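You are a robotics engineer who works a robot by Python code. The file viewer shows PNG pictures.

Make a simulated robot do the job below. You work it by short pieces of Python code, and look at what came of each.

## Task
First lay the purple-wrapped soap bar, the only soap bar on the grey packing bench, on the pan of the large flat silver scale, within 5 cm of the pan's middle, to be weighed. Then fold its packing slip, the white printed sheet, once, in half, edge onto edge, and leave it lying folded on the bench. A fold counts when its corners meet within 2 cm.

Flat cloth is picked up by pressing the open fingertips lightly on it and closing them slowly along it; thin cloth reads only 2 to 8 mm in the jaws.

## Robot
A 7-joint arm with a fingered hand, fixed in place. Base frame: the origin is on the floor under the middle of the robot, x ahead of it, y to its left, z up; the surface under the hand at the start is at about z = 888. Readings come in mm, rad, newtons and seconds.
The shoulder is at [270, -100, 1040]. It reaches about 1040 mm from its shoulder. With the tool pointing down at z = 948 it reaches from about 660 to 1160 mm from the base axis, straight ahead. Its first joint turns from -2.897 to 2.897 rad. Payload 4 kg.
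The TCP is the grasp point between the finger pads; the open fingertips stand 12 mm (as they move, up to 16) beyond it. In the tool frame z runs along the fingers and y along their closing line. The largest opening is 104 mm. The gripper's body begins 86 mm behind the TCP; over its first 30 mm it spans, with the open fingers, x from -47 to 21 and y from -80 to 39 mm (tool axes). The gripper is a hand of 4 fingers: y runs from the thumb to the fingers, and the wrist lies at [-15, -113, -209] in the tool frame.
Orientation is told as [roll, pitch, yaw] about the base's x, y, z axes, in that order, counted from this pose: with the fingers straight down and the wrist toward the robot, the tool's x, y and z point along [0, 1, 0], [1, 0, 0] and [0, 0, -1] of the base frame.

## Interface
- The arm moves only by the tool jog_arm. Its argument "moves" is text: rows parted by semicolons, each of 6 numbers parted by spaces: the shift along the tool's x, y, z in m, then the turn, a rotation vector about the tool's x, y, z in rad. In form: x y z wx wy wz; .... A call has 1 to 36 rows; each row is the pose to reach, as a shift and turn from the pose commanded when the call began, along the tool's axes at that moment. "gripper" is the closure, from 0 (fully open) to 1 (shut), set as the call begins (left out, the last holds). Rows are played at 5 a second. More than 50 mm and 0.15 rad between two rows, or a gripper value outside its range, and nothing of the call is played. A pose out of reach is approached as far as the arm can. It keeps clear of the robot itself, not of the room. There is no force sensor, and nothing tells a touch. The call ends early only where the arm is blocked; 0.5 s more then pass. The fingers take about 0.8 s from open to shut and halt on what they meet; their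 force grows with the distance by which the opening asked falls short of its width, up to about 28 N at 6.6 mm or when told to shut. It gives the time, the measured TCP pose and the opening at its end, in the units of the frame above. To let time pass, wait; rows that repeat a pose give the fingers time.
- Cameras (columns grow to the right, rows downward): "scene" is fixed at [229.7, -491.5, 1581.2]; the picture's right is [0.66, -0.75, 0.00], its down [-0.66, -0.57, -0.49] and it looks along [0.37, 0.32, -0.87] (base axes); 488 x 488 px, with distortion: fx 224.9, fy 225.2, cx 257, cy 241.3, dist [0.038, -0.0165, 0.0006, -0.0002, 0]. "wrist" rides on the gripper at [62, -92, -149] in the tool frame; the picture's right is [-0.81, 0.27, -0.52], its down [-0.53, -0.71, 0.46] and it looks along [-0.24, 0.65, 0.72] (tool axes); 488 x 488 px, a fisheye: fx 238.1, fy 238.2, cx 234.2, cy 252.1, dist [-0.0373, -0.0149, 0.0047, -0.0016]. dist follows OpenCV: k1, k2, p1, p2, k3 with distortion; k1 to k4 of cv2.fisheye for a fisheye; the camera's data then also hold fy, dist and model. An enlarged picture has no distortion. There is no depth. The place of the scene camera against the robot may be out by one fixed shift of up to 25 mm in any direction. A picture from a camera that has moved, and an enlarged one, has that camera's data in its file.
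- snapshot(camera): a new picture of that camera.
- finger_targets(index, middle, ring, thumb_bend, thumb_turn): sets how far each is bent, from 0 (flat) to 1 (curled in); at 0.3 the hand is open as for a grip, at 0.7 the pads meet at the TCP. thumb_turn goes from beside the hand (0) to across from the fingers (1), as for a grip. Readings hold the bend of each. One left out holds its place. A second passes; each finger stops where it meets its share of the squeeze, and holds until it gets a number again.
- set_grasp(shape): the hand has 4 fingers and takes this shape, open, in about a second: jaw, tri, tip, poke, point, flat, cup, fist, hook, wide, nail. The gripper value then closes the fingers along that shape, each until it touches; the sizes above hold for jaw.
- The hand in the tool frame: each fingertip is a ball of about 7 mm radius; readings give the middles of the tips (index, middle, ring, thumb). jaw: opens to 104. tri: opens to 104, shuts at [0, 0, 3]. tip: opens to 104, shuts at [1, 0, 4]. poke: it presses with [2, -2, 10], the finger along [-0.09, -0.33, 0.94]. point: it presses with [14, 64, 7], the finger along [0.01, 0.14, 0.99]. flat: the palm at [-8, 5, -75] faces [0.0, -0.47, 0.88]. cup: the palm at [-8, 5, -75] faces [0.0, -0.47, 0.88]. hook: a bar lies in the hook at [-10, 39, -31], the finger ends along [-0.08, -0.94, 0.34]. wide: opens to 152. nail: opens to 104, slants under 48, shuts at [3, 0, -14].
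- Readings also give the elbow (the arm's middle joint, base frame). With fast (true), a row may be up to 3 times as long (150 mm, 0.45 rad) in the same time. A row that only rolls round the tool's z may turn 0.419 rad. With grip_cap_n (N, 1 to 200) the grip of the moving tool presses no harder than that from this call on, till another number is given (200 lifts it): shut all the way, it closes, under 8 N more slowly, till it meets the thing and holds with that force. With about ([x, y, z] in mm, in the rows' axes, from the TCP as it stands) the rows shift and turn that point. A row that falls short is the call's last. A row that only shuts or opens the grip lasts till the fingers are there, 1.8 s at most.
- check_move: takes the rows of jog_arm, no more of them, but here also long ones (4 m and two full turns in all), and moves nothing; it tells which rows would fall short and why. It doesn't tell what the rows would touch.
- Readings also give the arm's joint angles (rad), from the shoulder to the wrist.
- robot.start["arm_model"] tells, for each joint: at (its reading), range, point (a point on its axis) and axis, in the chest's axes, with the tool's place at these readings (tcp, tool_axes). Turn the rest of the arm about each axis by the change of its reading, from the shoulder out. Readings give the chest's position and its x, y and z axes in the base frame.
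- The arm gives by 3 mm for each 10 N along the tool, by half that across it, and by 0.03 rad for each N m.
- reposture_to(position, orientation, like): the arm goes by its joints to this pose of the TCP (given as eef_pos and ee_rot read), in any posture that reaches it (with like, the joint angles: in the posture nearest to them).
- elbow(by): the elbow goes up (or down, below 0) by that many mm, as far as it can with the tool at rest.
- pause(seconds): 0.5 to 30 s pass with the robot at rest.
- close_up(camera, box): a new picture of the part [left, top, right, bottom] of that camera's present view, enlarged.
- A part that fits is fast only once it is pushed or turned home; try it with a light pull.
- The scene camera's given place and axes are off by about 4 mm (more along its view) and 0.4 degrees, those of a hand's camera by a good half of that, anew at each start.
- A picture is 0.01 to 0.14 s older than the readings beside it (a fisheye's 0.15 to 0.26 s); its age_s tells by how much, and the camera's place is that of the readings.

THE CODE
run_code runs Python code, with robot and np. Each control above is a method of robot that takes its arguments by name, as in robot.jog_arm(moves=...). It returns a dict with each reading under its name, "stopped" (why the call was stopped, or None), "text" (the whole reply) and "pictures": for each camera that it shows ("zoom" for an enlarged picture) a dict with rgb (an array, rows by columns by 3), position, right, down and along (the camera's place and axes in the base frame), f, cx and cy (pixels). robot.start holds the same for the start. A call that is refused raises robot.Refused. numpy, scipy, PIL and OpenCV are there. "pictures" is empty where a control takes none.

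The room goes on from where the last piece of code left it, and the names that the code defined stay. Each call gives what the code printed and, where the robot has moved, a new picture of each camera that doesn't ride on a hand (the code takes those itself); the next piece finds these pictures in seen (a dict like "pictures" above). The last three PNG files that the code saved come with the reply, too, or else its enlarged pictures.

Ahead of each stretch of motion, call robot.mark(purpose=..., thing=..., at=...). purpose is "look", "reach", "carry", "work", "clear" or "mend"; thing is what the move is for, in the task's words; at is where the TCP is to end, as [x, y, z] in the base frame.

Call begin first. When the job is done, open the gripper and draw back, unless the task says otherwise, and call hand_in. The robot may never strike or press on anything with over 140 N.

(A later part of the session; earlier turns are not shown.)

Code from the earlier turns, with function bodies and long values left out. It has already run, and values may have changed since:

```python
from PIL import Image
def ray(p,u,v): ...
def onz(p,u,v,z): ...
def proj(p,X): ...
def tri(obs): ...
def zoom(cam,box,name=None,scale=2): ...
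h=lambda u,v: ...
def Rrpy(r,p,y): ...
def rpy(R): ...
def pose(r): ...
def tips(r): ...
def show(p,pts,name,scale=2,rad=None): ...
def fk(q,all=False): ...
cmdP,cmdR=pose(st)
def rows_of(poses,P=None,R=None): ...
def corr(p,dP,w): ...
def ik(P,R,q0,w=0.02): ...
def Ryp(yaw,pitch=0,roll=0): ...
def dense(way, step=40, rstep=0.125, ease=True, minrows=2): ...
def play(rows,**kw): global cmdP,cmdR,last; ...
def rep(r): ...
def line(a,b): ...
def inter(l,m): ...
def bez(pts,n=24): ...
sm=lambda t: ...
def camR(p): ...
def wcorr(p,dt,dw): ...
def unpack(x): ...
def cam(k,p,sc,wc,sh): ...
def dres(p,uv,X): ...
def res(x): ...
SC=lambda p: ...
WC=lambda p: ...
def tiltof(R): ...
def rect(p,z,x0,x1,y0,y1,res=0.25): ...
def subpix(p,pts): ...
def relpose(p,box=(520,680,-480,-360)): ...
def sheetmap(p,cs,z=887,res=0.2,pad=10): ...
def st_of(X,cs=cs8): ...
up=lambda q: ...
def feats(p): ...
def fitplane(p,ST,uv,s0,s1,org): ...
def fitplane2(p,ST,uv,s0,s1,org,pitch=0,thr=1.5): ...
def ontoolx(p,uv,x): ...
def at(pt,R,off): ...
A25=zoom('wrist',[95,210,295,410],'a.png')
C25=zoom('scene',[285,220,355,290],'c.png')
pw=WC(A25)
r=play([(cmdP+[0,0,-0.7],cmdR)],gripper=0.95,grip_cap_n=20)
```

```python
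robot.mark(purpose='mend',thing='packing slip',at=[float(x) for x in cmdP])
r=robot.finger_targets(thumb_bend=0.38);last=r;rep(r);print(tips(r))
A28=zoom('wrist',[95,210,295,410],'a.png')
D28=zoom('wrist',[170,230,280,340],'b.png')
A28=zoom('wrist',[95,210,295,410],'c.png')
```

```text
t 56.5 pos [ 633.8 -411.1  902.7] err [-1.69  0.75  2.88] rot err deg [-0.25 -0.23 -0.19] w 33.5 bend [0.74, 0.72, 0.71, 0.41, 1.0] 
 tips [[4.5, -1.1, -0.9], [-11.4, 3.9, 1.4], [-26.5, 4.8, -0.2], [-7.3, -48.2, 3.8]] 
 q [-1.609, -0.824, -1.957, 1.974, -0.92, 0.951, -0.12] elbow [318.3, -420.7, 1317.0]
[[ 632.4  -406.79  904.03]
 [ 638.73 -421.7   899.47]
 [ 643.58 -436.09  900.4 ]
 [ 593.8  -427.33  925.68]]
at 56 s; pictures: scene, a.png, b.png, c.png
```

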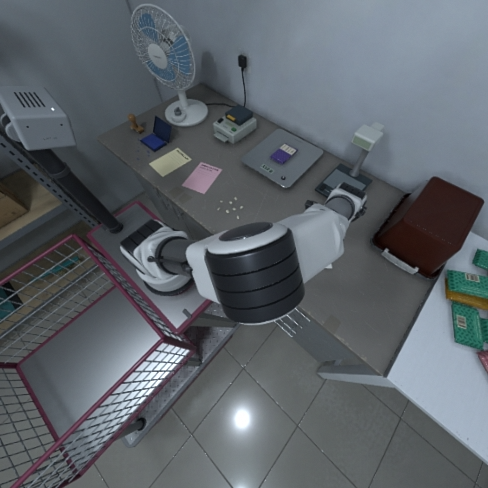

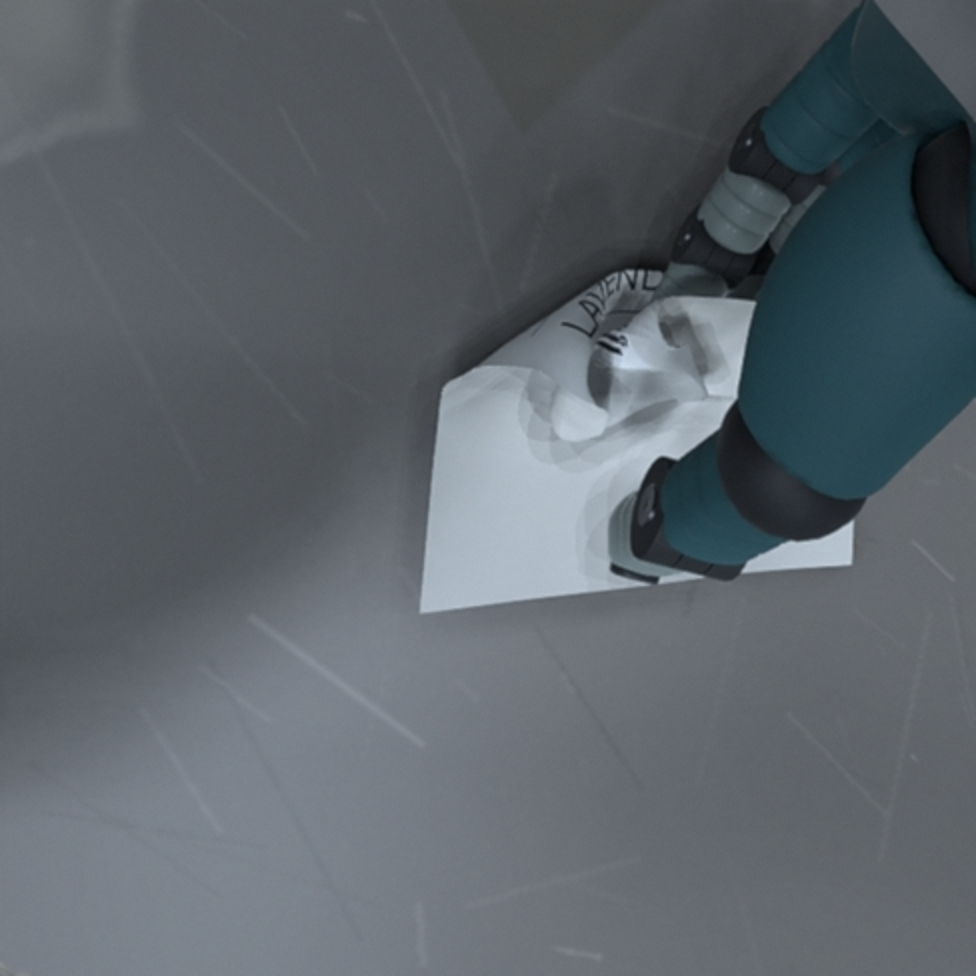

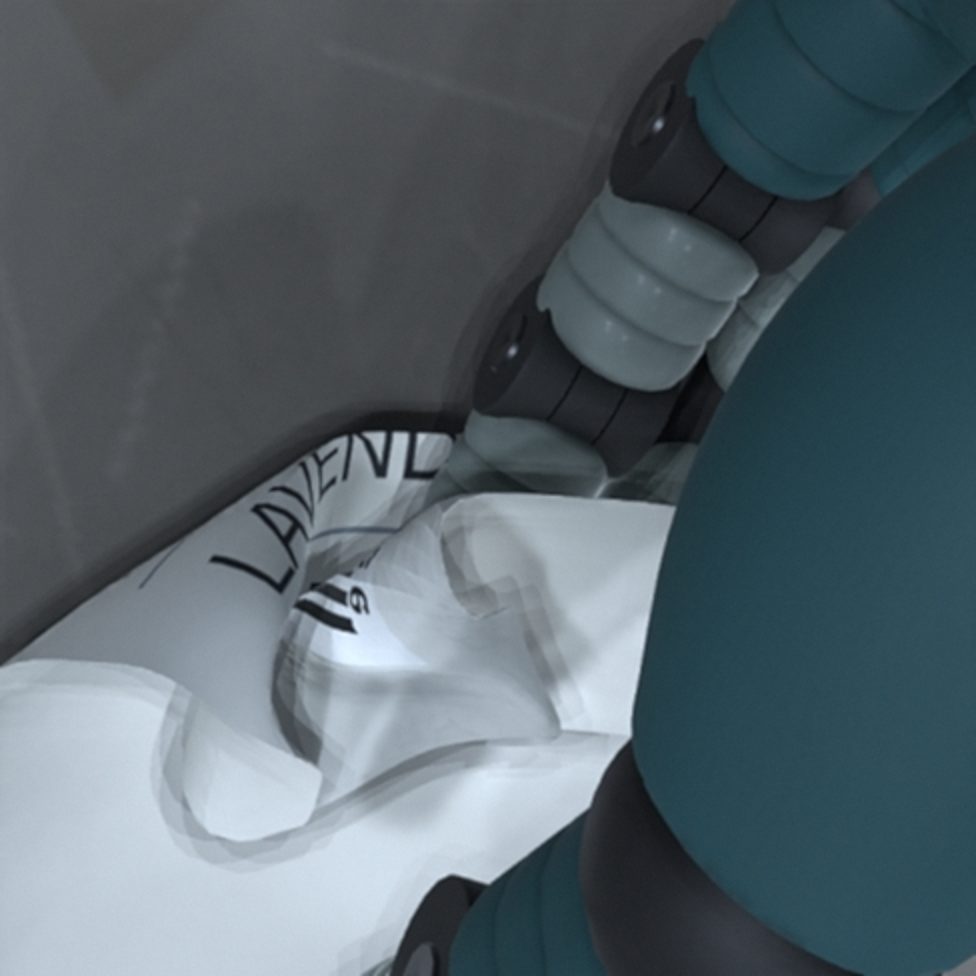

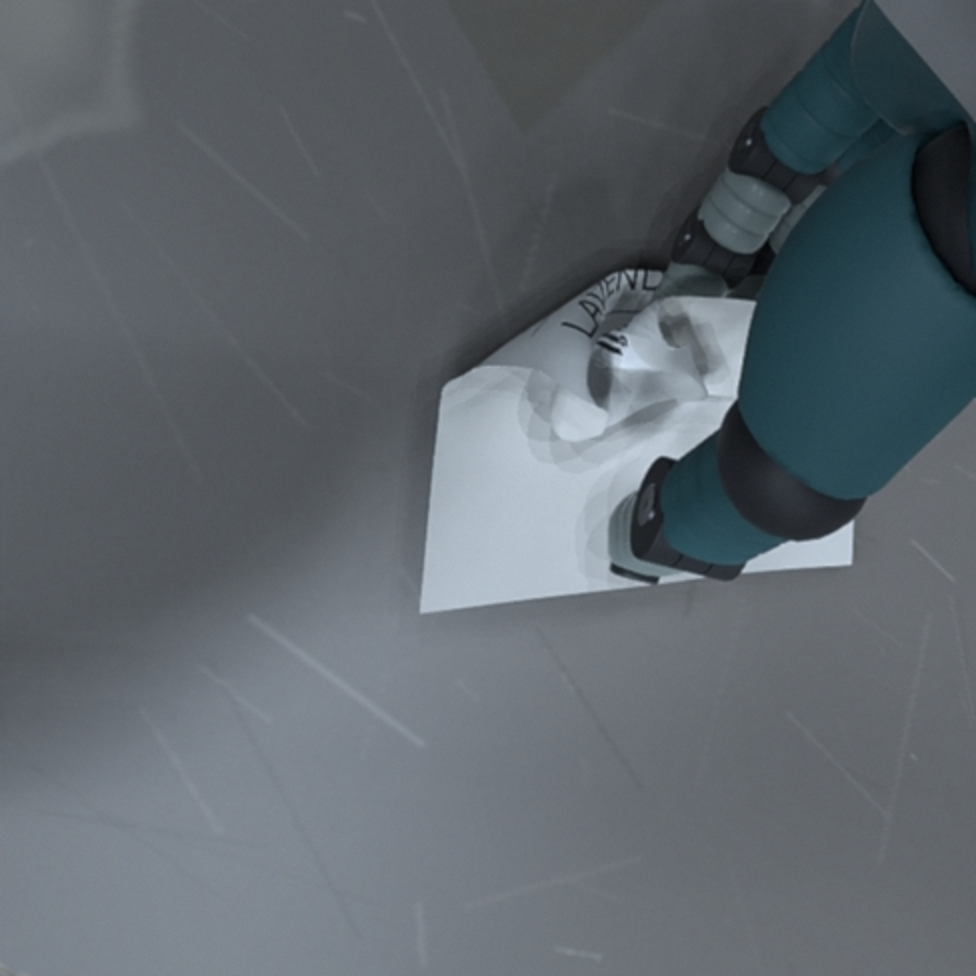

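```python
e=np.array([np.cos(np.radians(18)),np.sin(np.radians(18)),0]);P0=cmdP.copy();Rq=cmdR.copy()
way=[(P0+[0,0,4.5],Rq),(P0+e*14+[0,0,8],Rq),(P0+e*30+[0,0,25],Rq),(P0+e*42+[0,0,52],Rq)]
rows=dense(way,step=11)
robot.mark(purpose='mend',thing='packing slip',at=[float(x) for x in way[-1][0]])
r=play(rows);rep(r);print(tips(r))
W29=robot.snapshot(camera='wrist')['pictures']['wrist']
Image.fromarray(W29['rgb']).resize((976,976),Image.BICUBIC).save('a.png')
A29=zoom('wrist',[115,275,265,425],'b.png')
C29=zoom('scene',[285,220,355,290],'c.png')
```

```text
t 58.5 pos [ 675.2 -398.5  954. ] err [-0.23  0.37  2.18] rot err deg [-0.25 -0.23 -0.19] w 33.4 bend [0.74, 0.72, 0.71, 0.41, 1.0] 
 tips [[4.5, -1.1, -0.9], [-11.4, 3.9, 1.4], [-26.5, 4.8, -0.2], [-7.3, -48.2, 3.8]] 
 q [-1.679, -0.794, -1.906, 1.855, -0.834, 1.061, -0.138] elbow [341.4, -407.2, 1330.3]
[[ 673.8  -394.19  955.33]
 [ 680.13 -409.1   950.77]
 [ 684.98 -423.49  951.7 ]
 [ 635.2  -414.73  976.98]]
at 59 s; pictures: scene, a.png, b.png, c.png
```

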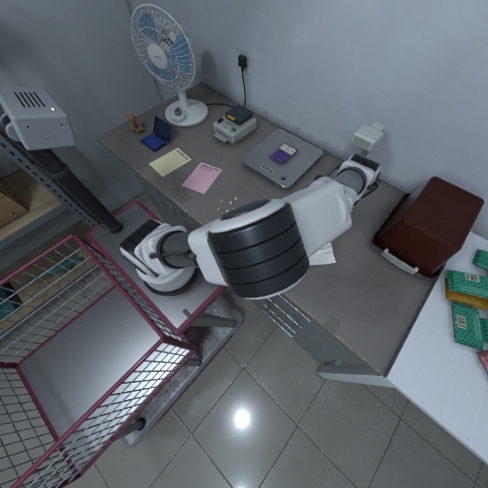

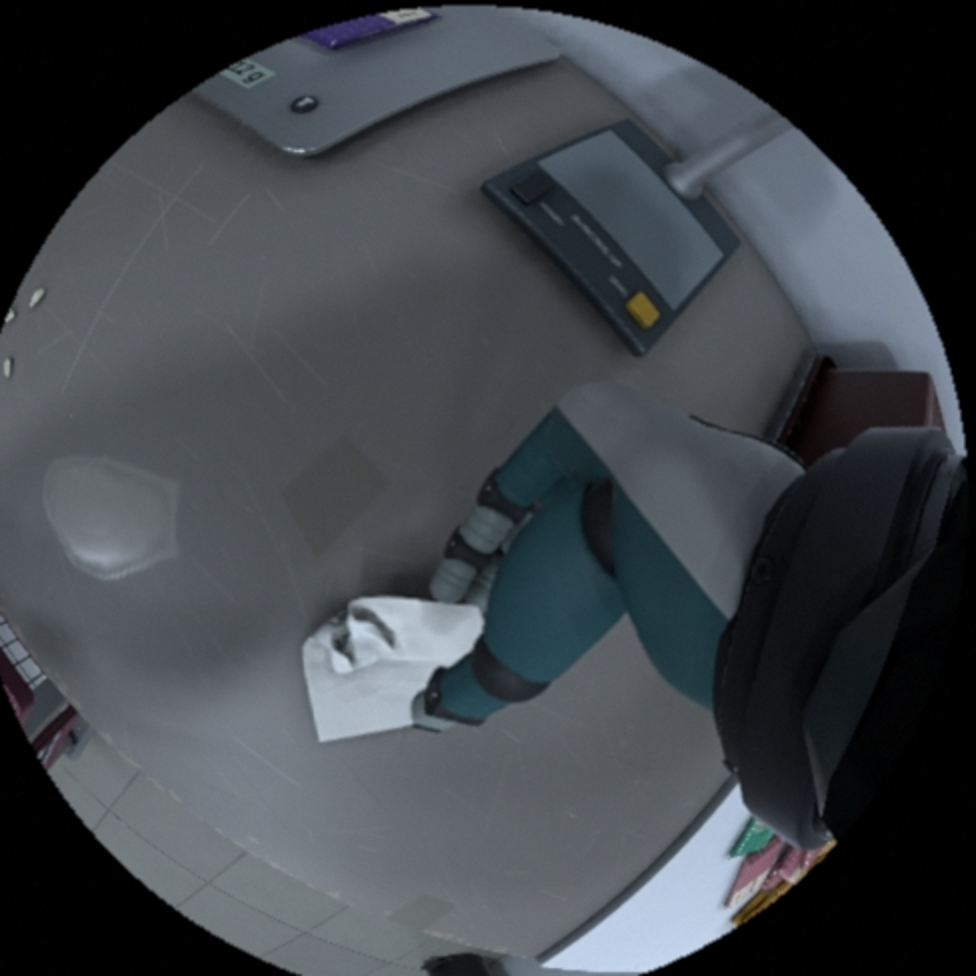

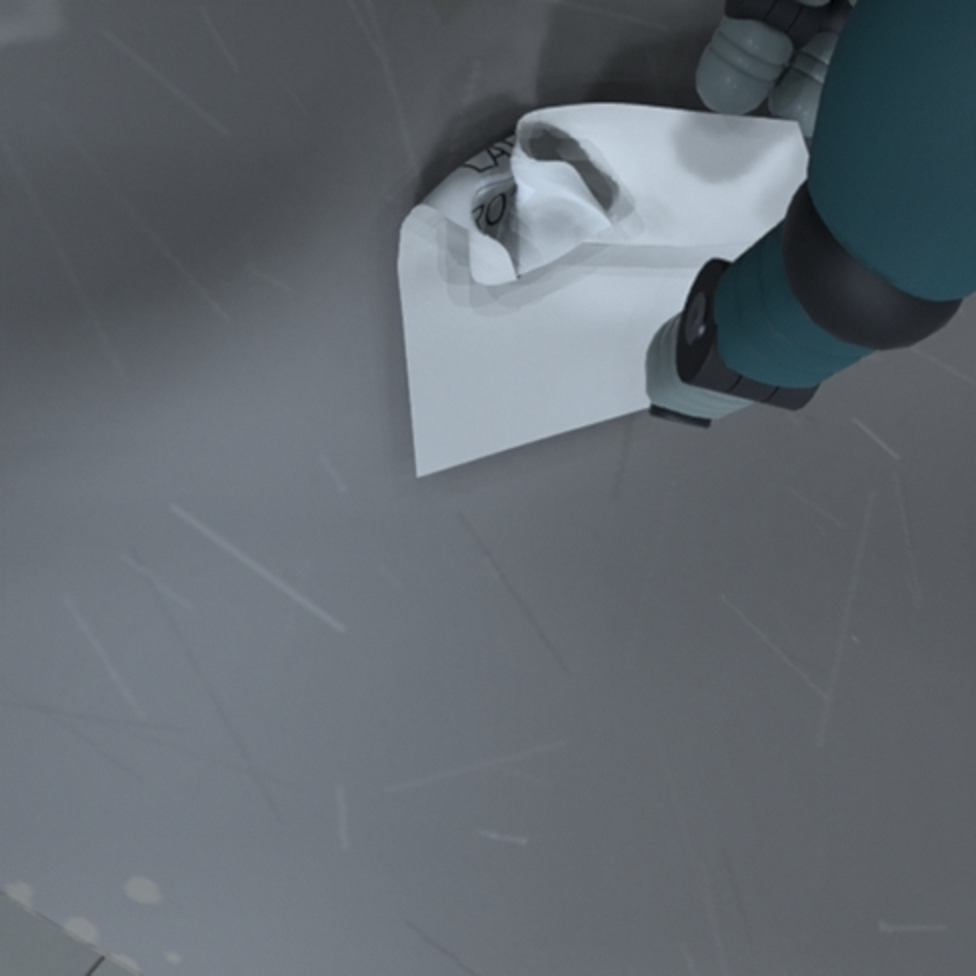

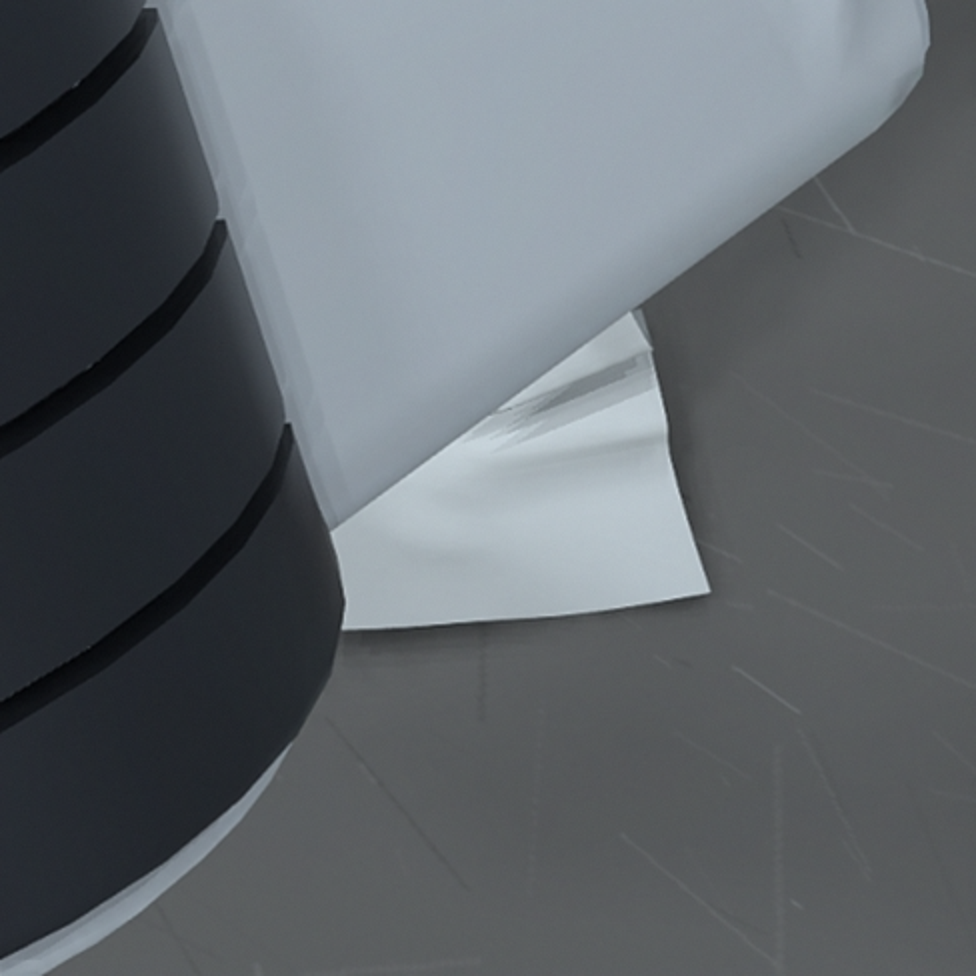

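```python
D29=zoom('wrist',[145,285,225,365],'a.png')
Pv=cmdP+np.array([25,-60,0])
robot.mark(purpose='look',thing='packing slip',at=[float(x) for x in Pv])
r=play(dense([(Pv,cmdR)],step=20));rep(r)
r=robot.elbow(by=70);last=r;rep(r)
A30=zoom('wrist',[95,250,215,370],'b.png')
C30=zoom('scene',[290,220,345,275],'c.png')
```

```text
t 60.1 pos [ 700.6 -459.5  953.5] err [ 0.17 -0.63  1.68] rot err deg [-0.15 -0.21 -0.14] w 33.4 bend [0.74, 0.72, 0.71, 0.41, 1.0] 
 tips [[4.5, -1.1, -0.9], [-11.4, 3.9, 1.4], [-26.5, 4.8, -0.2], [-7.3, -48.2, 3.8]] 
 q [-1.724, -0.883, -1.951, 1.66, -0.855, 1.15, -0.248] elbow [356.4, -426.9, 1295.7]
t 61.3 pos [ 701.  -459.   953.6] err [ 0.57 -0.13  1.78] rot err deg [-0.25 -0.23 -0.19] w 33.4 bend [0.74, 0.72, 0.71, 0.41, 1.0] 
 tips [[4.5, -1.1, -0.9], [-11.4, 3.9, 1.4], [-26.5, 4.8, -0.2], [-7.3, -48.2, 3.8]] 
 q [-2.009, -0.627, -2.494, 1.66, -0.391, 0.937, -0.583] elbow [409.5, -341.2, 1360.8]
at 61 s; pictures: scene, a.png, b.png, c.png
```

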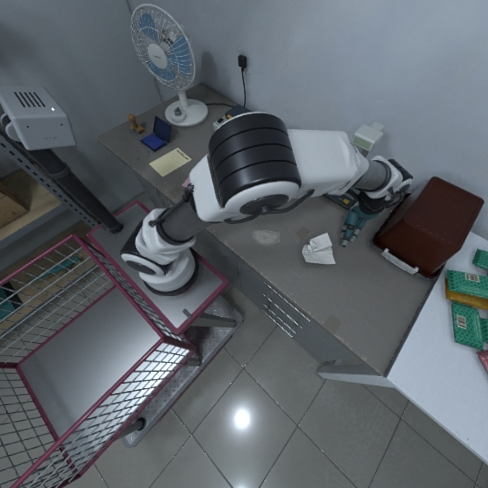

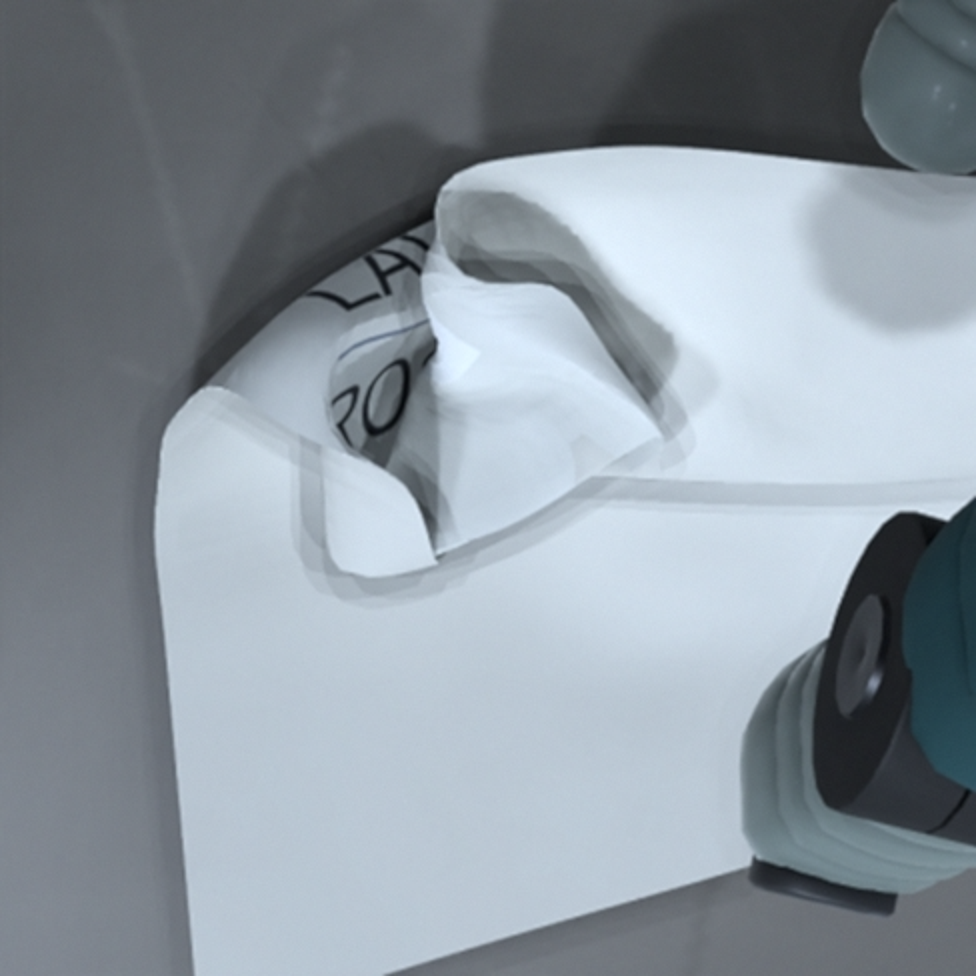

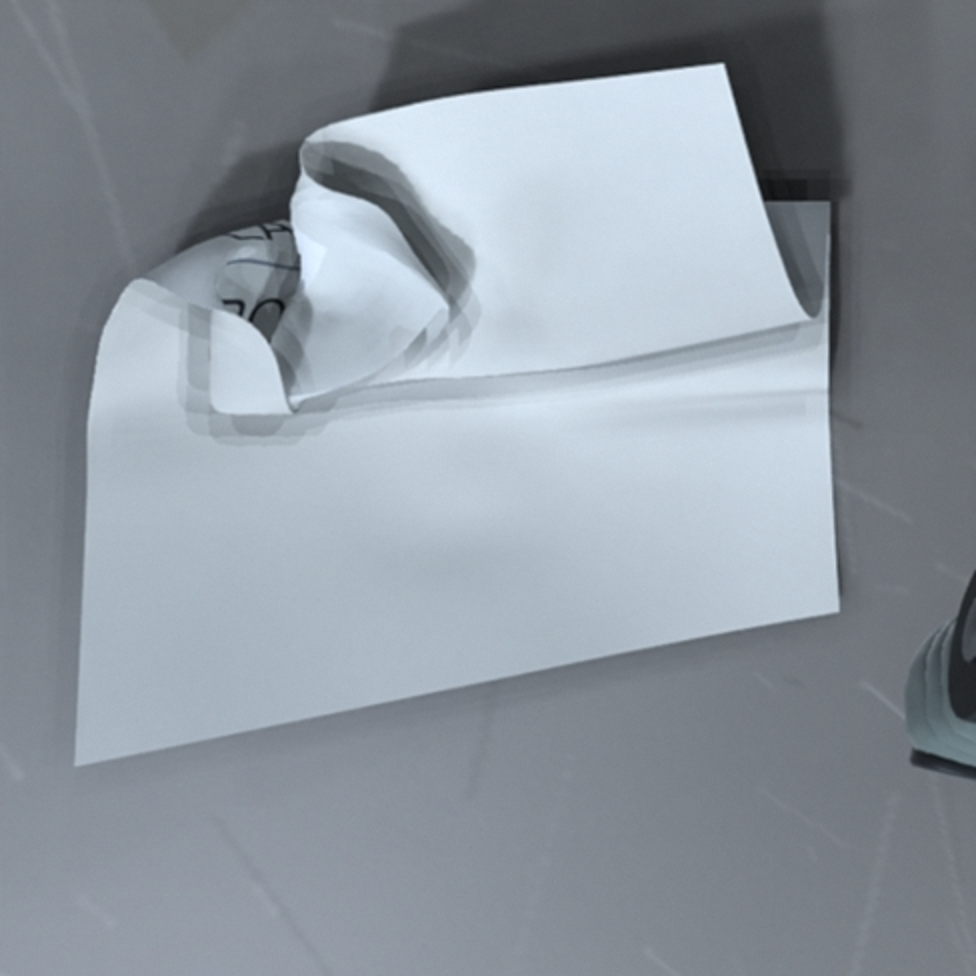

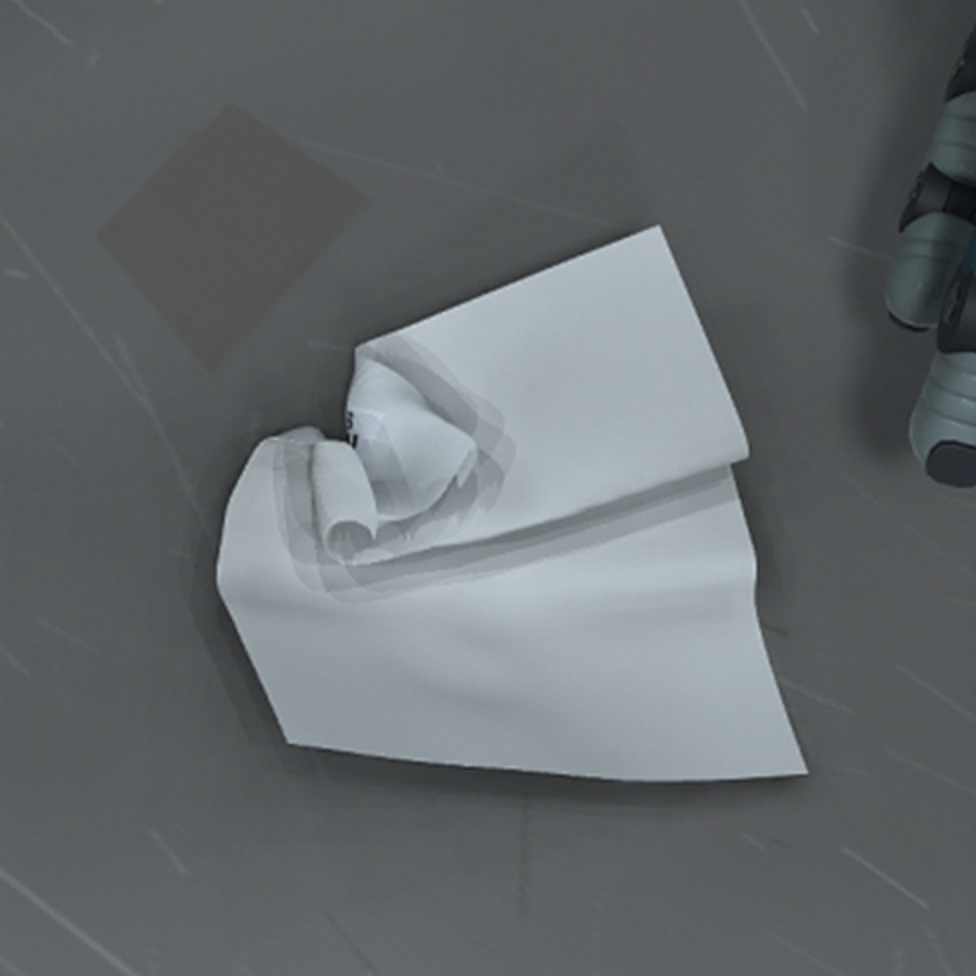

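```python
a30=WC(A30);c30=SC(C30);d29=WC(D29);a29=WC(A29)
K=dict(TL=[(a30,75,766),(c30,289,743),(a29,417,477)],TR=[(a30,839,611),(c30,808,773)],BR=[(a30,724,63),(c30,660,225),(a29,797,121)],
valR=[(a30,815,318),(c30,747,457)],BL=[(a30,449,307),(c30,476,444),(d29,664,438)],bend=[(a30,303,147),(c30,357,349),(d29,440,188)],
crL=[(a30,133,280),(c30,265,440),(d29,207,387)],roll1=[(a30,215,412),(c30,326,545),(d29,340,570)],roll2=[(a30,293,411),(c30,376,538),(d29,437,562)],
lkink=[(a30,88,430),(c30,217,580),(d29,155,545)],rkink=[(a30,828,388),(c30,757,570)],bar=[(a30,322,247),(c30,386,416),(d29,478,357)])
KP={}
for n,o in K.items():
    X,e_=tri([(p,*h(u,v)) for p,u,v in o]);KP[n]=X;print(n,X,np.round(e_,1))
print('crR',onz(a30,*h(830,201),890))
D30=zoom('wrist',[110,255,175,320],'a.png')
E30=zoom('scene',[298,234,324,260],'b.png')
```

```text
TL [ 570.63 -415.35  913.73] [1.3 0.5 1.4]
TR [ 640.3  -488.03  891.57] [0.4 0.4]
BR [ 683.85 -409.71  948.03] [8.1 0.5 7.7]
valR [ 674.12 -445.49  915.36] [0.4 0.4]
BL [ 639.39 -406.97  920.49] [3.9 0.6 4. ]
bend [ 642.36 -378.13  918.28] [3.8 0.7 4.2]
crL [ 616.44 -375.91  915.88] [3.1 0.5 3.4]
roll1 [ 609.35 -396.19  910.47] [2.2 0.1 2.2]
roll2 [ 615.77 -402.59  911.61] [2.3 0.3 2.5]
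lkink [ 595.76 -384.75  900.12] [0.6 1.  0.5]
rkink [ 666.12 -458.74  897.92] [0.5 0.5]
bar [ 634.16 -390.18  918.61] [4.1 0.3 4.3]
crR [ 687.86 -439.51  890.  ]
at 61 s; pictures: a.png, b.png
```

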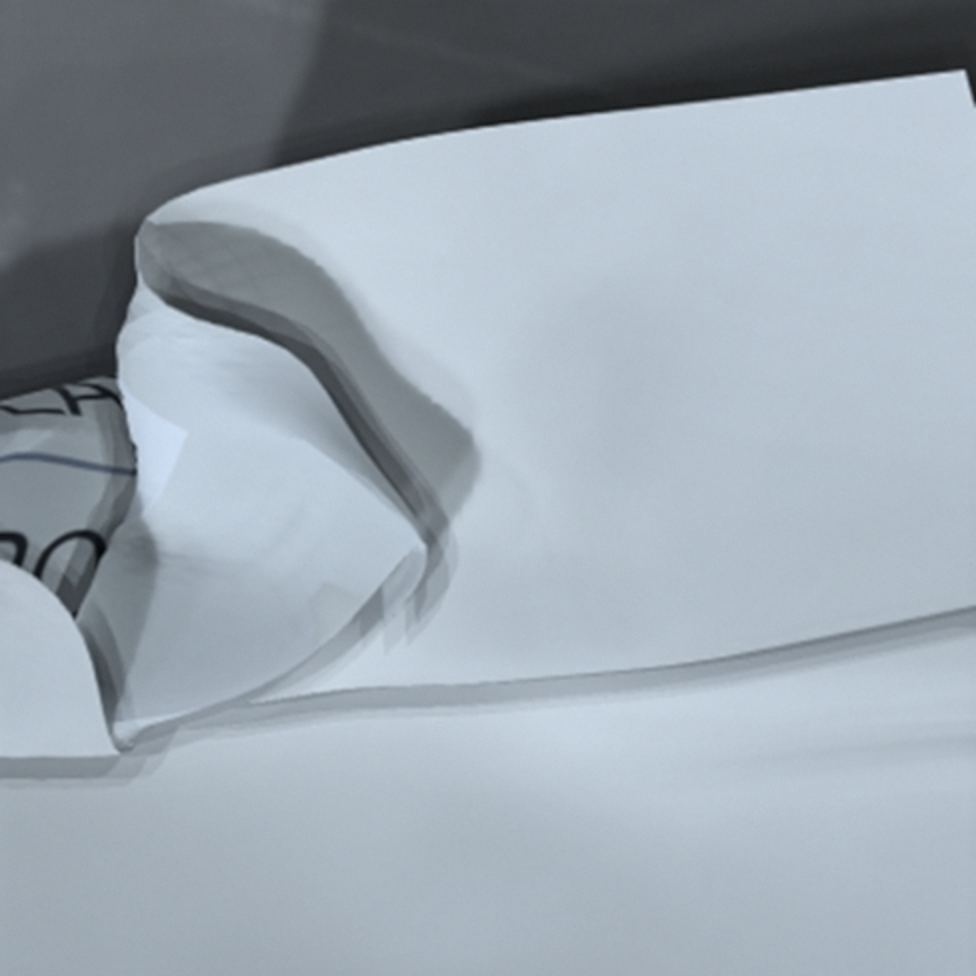

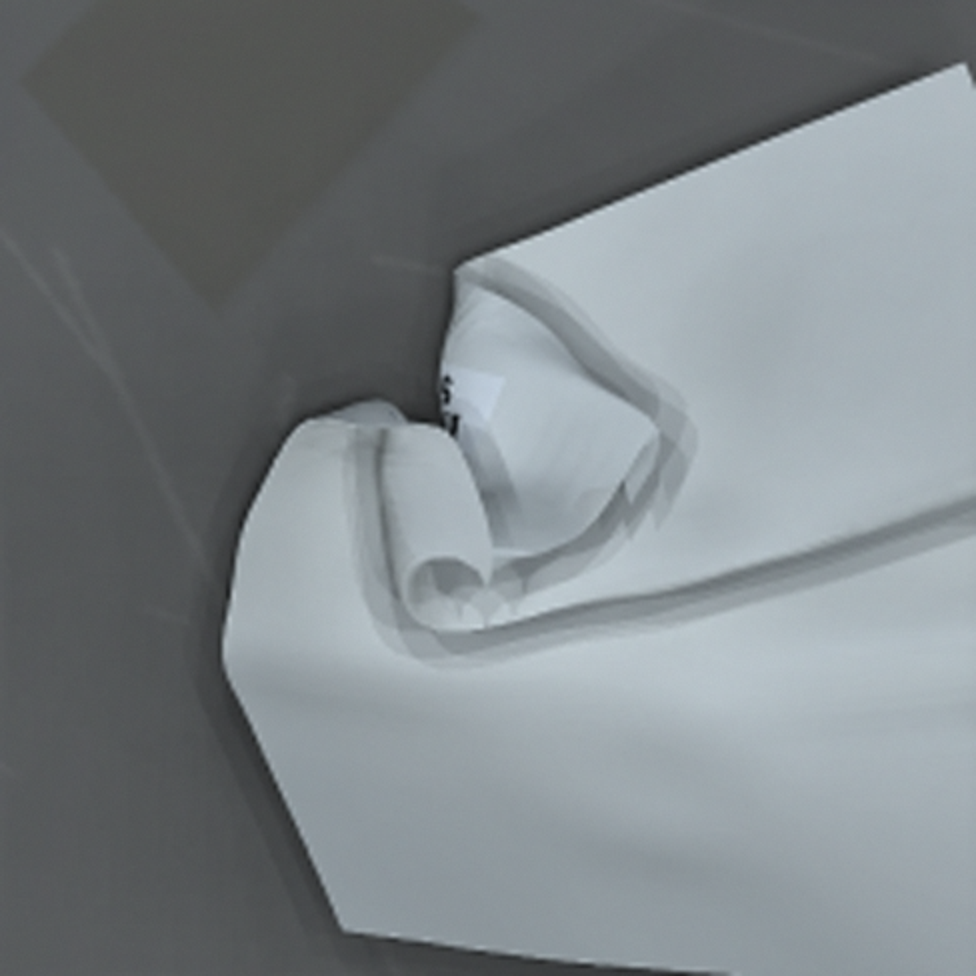

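```python
for n,o in K.items():
    X,e_=tri([(p,*h(u,v)) for p,u,v in o[:2]]);KP[n]=X;print(n,X,np.round(e_,1))
def epi_curve(pa,ptsa,pb,polyb,zr=(884,965)):
    # for each pixel in a, find where its ray meets the traced curve in b
    polyb=np.array([h(*q) for q in polyb],float);out=[]
    for uv in ptsa:
        zs=np.arange(*zr,0.25);X=np.array([onz(pa,*h(*uv),z) for z in zs]);q=proj(pb,X)
        best=np.full(len(q),1e9)
        for a,b in zip(polyb,polyb[1:]):
            t=np.clip((q-a)@(b-a)/((b-a)@(b-a)),0,1);best=np.minimum(best,np.linalg.norm(q-(a+t[:,None]*(b-a)),axis=1))
        i=best.argmin();out.append(np.r_[X[i],best[i]])
    return np.array(out)
print('top edge\n',epi_curve(a30,[(724,63),(600,78),(480,93),(400,108),(340,124),(305,145)],c30,[(660,225),(500,290),(400,331),(357,349)]))
print('valley\n',epi_curve(a30,[(815,318),(700,343),(600,363),(480,376),(380,380)],c30,[(747,457),(600,505),(500,536),(420,556),(350,564)]))
print('free edge\n',epi_curve(a30,[(75,766),(260,725),(450,688),(640,647),(839,611)],c30,[(289,743),(400,759),(520,770),(640,780),(720,779),(808,773)]))
print('ear top\n',epi_curve(a30,[(449,307),(420,265),(385,212),(350,194),(318,182)],c30,[(476,444),(440,420),(415,388),(385,366),(360,356)]))
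print('ear left\n',epi_curve(a30,[(449,307),(405,350),(360,384),(325,400)],c30,[(476,444),(458,480),(430,506),(400,518),(375,518)]))
print(a30['position'],c30['position'])
```

```text
TL [ 569.85 -415.41  914.89] [0.4 0.4]
TR [ 640.3  -488.03  891.57] [0.4 0.4]
BR [ 691.75 -408.37  936.22] [0.5 0.5]
valR [ 674.12 -445.49  915.36] [0.4 0.4]
BL [ 642.29 -406.53  916.28] [0.7 0.7]
bend [ 645.33 -377.82  914.61] [0.6 0.6]
crL [ 618.66 -375.68  912.91] [0.4 0.4]
roll1 [ 610.73 -395.74  908.06] [0.2 0.2]
roll2 [ 617.41 -402.49  909.41] [0.3 0.3]
lkink [ 595.72 -384.48  899.82] [0.8 0.8]
rkink [ 666.12 -458.74  897.92] [0.5 0.5]
bar [ 637.22 -389.6   914.18] [0.1 0.1]
top edge
 [[ 691.87 -408.81  936.25    2.63]
 [ 679.32 -399.13  929.25    0.04]
 [ 666.67 -389.52  920.75    0.08]
 [ 657.72 -383.51  916.5     0.01]
 [ 650.76 -379.56  914.75    0.11]
 [ 646.32 -378.71  917.25    0.09]]
valley
 [[ 674.28 -445.86  915.5     2.51]
 [ 660.44 -436.48  913.      0.02]
 [ 648.61 -428.45  909.75    0.1 ]
 [ 635.23 -417.94  904.      0.09]
 [ 624.68 -408.44  899.      0.14]]
free edge
 [[ 570.13 -415.77  915.25    0.08]
 [ 583.4  -430.26  908.25    0.22]
 [ 599.28 -447.42  902.      0.14]
 [ 617.77 -466.55  894.75    0.15]
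 [ 640.49 -488.35  891.75    2.42]]
ear top
 [[ 642.42 -407.23  916.25    4.01]
 [ 643.55 -400.45  913.75    0.02]
 [ 645.7  -392.01  913.25    0.01]
 [ 645.03 -387.21  915.75    0.15]
 [ 643.92 -383.35  917.5     0.04]]
ear left
 [[ 640.06 -407.62  905.75    3.84]
 [ 634.1  -407.29  914.5     0.06]
 [ 626.87 -406.35  913.75    0.04]
 [ 622.65 -404.59  914.25    0.04]]
[ 690.36 -399.34 1129.15] [ 244.01 -492.86 1571.17]
at 61 s; pictures: none, as the robot has not moved
```

```python
U_=np.array([0.696,-0.718,0]);V_=np.array([-0.718,-0.696,0]);O_=np.array([687.9,-439.5,0])-105*U_
uv2=lambda u,v,z:O_+u*U_+v*V_+np.array([0,0,z])
bias=np.array([-0.5,1.0,1.5])
Rm=Ryp(44,-0.1);M=uv2(64,19,0)-bias
P0=cmdP.copy()
way=[(P0*(1-t)+(M+[0,0,958])*t+[0,0,12*np.sin(np.pi*t)],Ryp(12.7+(44-12.7)*t,33*(1-t))) for t in np.linspace(0,1,7)[1:]]+[(M+[0,0,940],Rm)]
rows=dense(way,step=18,rstep=0.11)
c=robot.check_move(moves=rows_of(rows));print(len(rows),c['text'])
robot.mark(purpose='mend',thing='packing slip',at=[float(M[0]),float(M[1]),899.0])
r=play(rows,gripper=0.62,grip_cap_n=20);rep(r);print(tips(r))
A31=zoom('wrist',[120,215,290,385],'a.png')
C31=zoom('scene',[290,220,345,275],'c.png')
```

```text
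11 every row is in reach
fingertips at the last pose, as now bent (base frame): [[641.0, -421.0, 941.0], [655.0, -429.0, 939.0], [668.0, -439.0, 940.0], [615.0, -462.0, 937.0]]
t 63.8 pos [ 645.1 -422.8  941.3] err [-1.12  1.49  2.8 ] rot err deg [-0.04 -0.37  0.12] w 39.3 bend [0.55, 0.55, 0.55, 0.55, 1.0] 
 tips [[6.2, 27.5, 4.5], [-10.8, 26.8, 4.2], [-28.0, 27.2, 0.0], [0.0, -28.8, 2.9]] 
 q [-1.323, -0.937, -1.824, 1.937, -0.347, 0.812, -1.241] elbow [220.0, -446.9, 1280.8]
[[ 660.56 -399.2   936.93]
 [ 671.89 -411.9   937.31]
 [ 684.12 -423.97  941.6 ]
 [ 624.45 -442.85  938.23]]
at 64 s; pictures: scene, a.png, c.png
```

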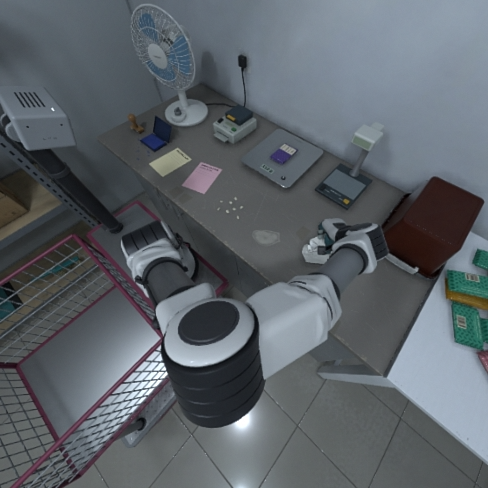

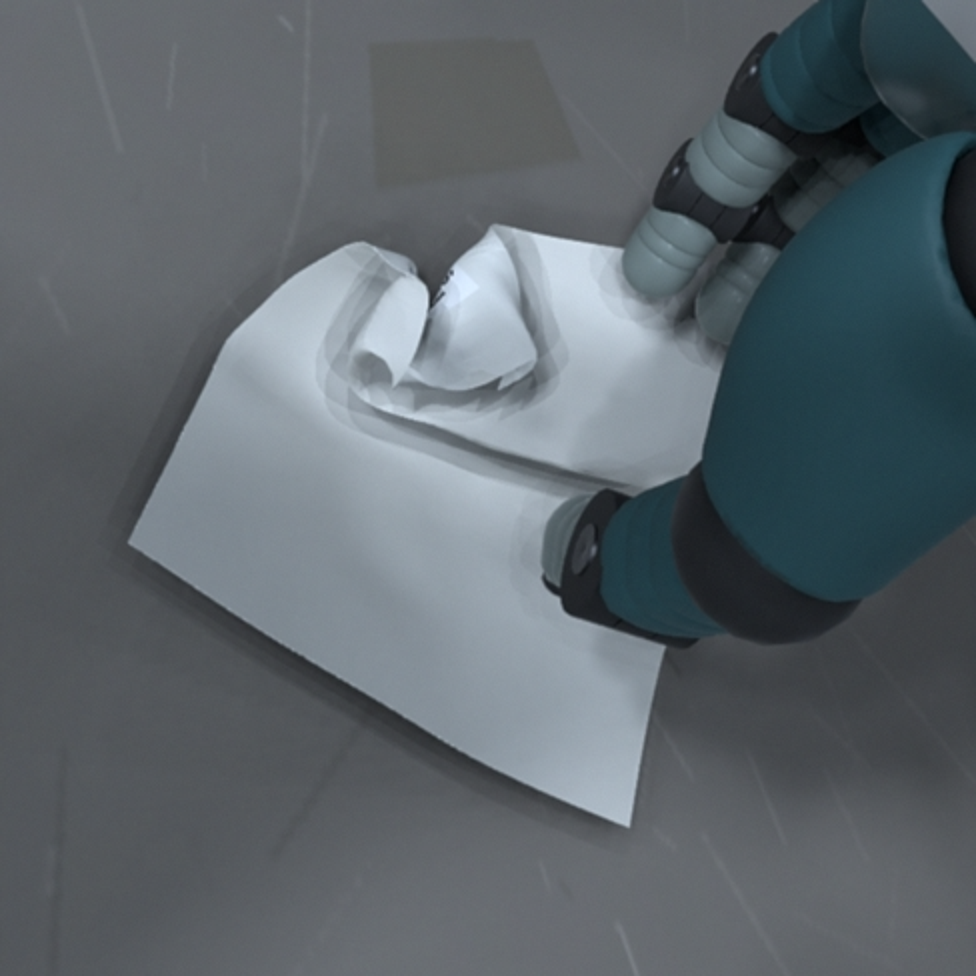

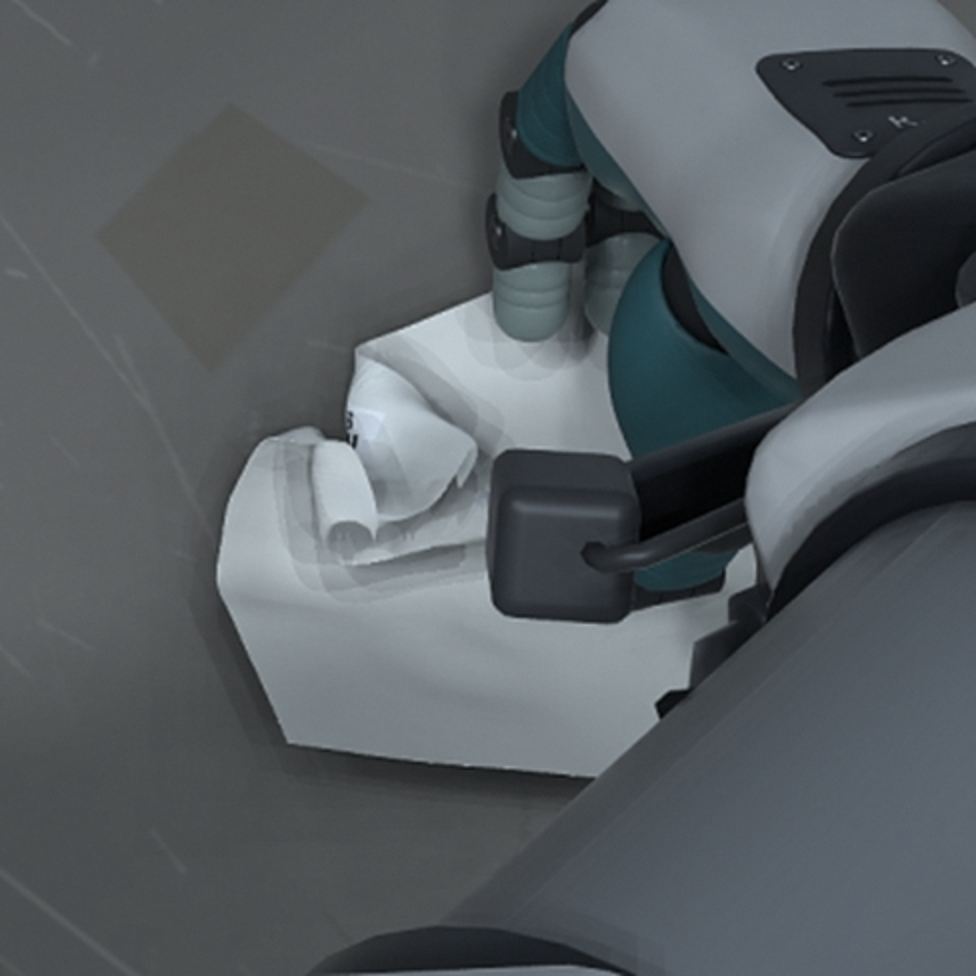

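```python
Mz=M+[0,0,896.0]
r=play([(M+[0,0,z],Rm) for z in (935,927,919,912,906,901,898,896)]);rep(r);print(tips(r))
A32=zoom('wrist',[120,205,290,375],'a.png')
C32=zoom('scene',[290,220,345,275],'c.png')
```

```text
t 65.6 pos [ 645.9 -422.8  899.6] err [-0.32  1.49  5.1 ] rot err deg [-0.12 -0.29  0.12] w 39.5 bend [0.55, 0.55, 0.55, 0.55, 1.0] 
 tips [[6.2, 27.5, 4.5], [-10.8, 26.8, 4.2], [-28.0, 27.2, 0.0], [-0.5, -26.8, 3.7]] 
 q [-1.354, -0.986, -1.887, 1.958, -0.398, 0.747, -1.244] elbow [229.6, -461.0, 1263.9]
[[ 661.36 -399.21  895.18]
 [ 672.68 -411.9   895.56]
 [ 684.92 -423.97  899.85]
 [ 627.03 -441.82  895.8 ]]
at 66 s; pictures: scene, a.png, c.png
```

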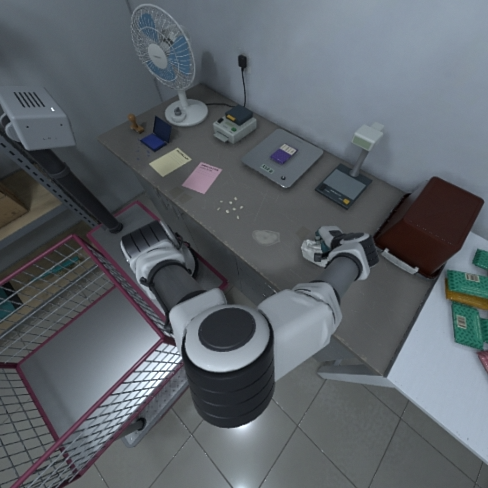

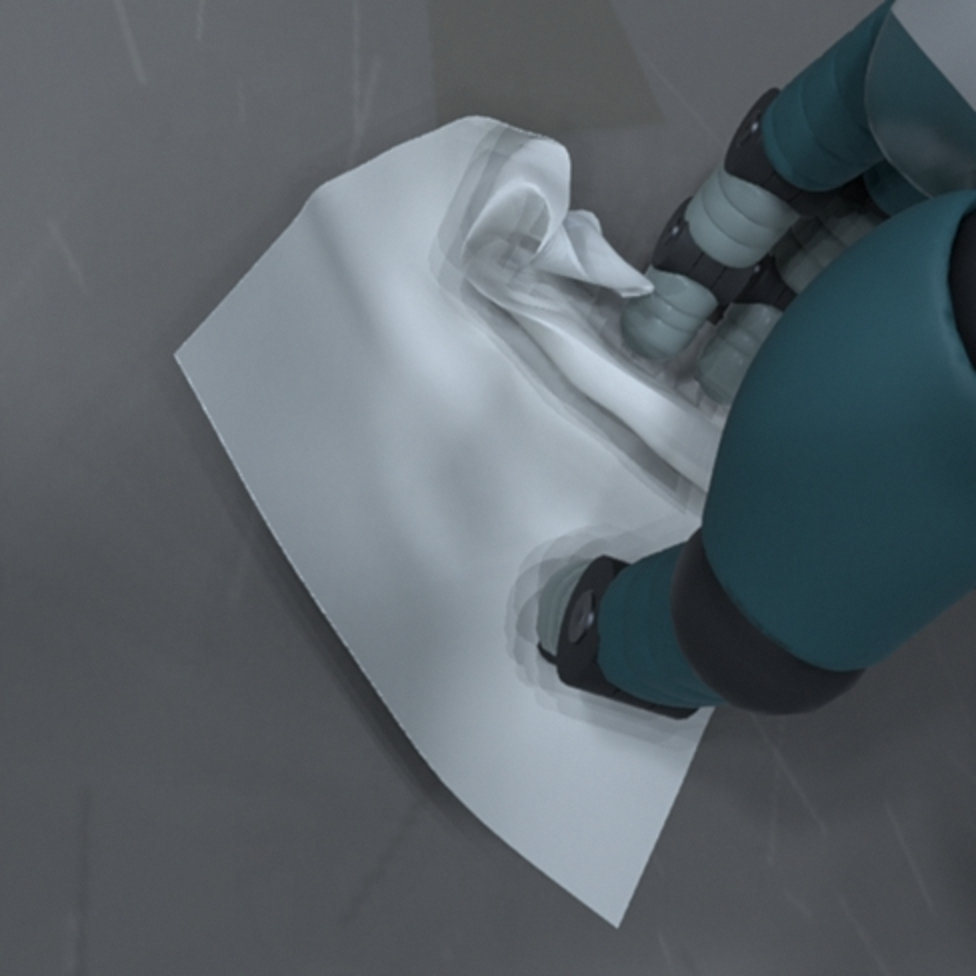

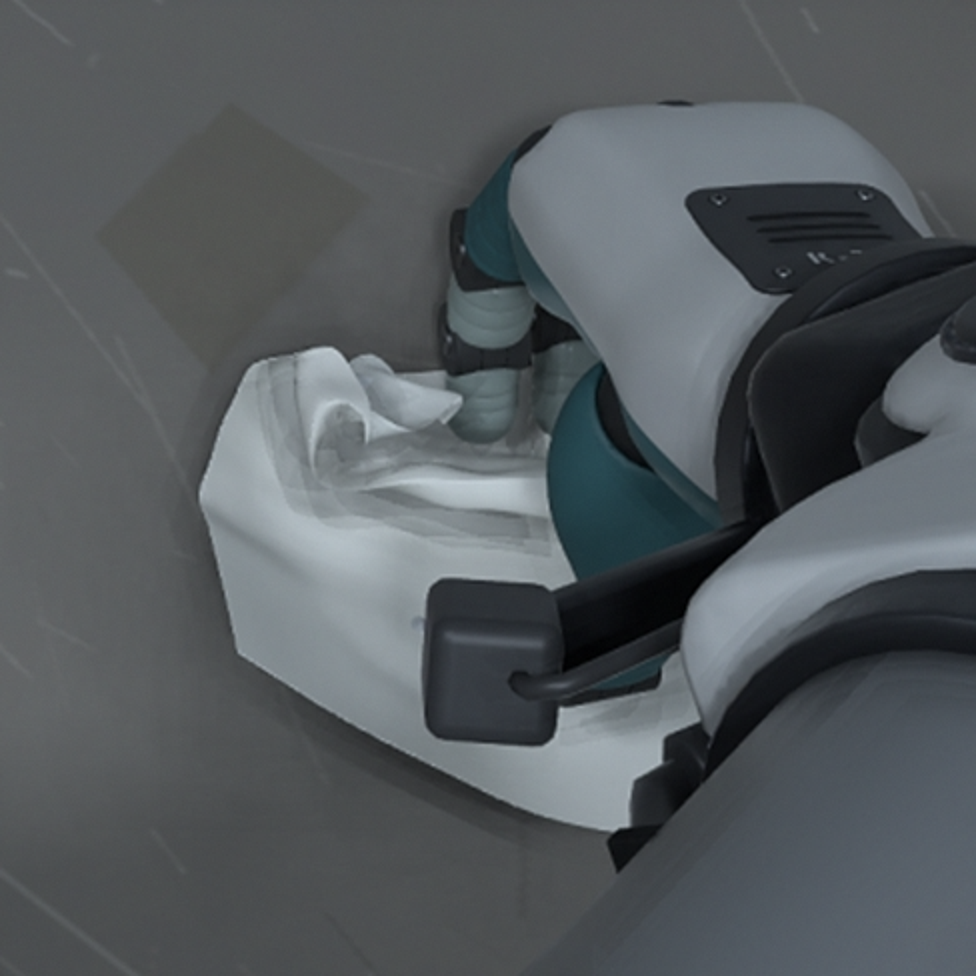

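```python
Rm=Ryp(44,-0.2)
r=play([(Mz+[0,0,-0.4],Rm)],gripper=0.36,grip_cap_n=20);rep(r);print(tips(r))
A33=zoom('wrist',[110,195,300,385],'a.png')
A33=zoom('wrist',[110,195,300,385],'a.png')
C33=zoom('scene',[287,215,347,275],'c.png')
```

```text
t 66.3 pos [ 647.1 -423.2  899.8] err [0.88 1.09 5.7 ] rot err deg [-0.19 -0.22  0.12] w 74.5 bend [0.39, 0.41, 0.44, 0.4, 1.0] 
 tips [[5.6, 47.8, 2.3], [-11.2, 44.5, 2.3], [-27.9, 41.1, -0.4], [0.4, -46.0, 2.3]] 
 q [-1.358, -0.988, -1.89, 1.958, -0.4, 0.744, -1.244] elbow [228.3, -462.3, 1259.9]
[[ 677.53 -385.91  897.66]
 [ 686.86 -400.26  897.73]
 [ 696.02 -414.62  900.5 ]
 [ 613.81 -454.94  897.31]]
at 68 s; pictures: scene, a.png, c.png
```

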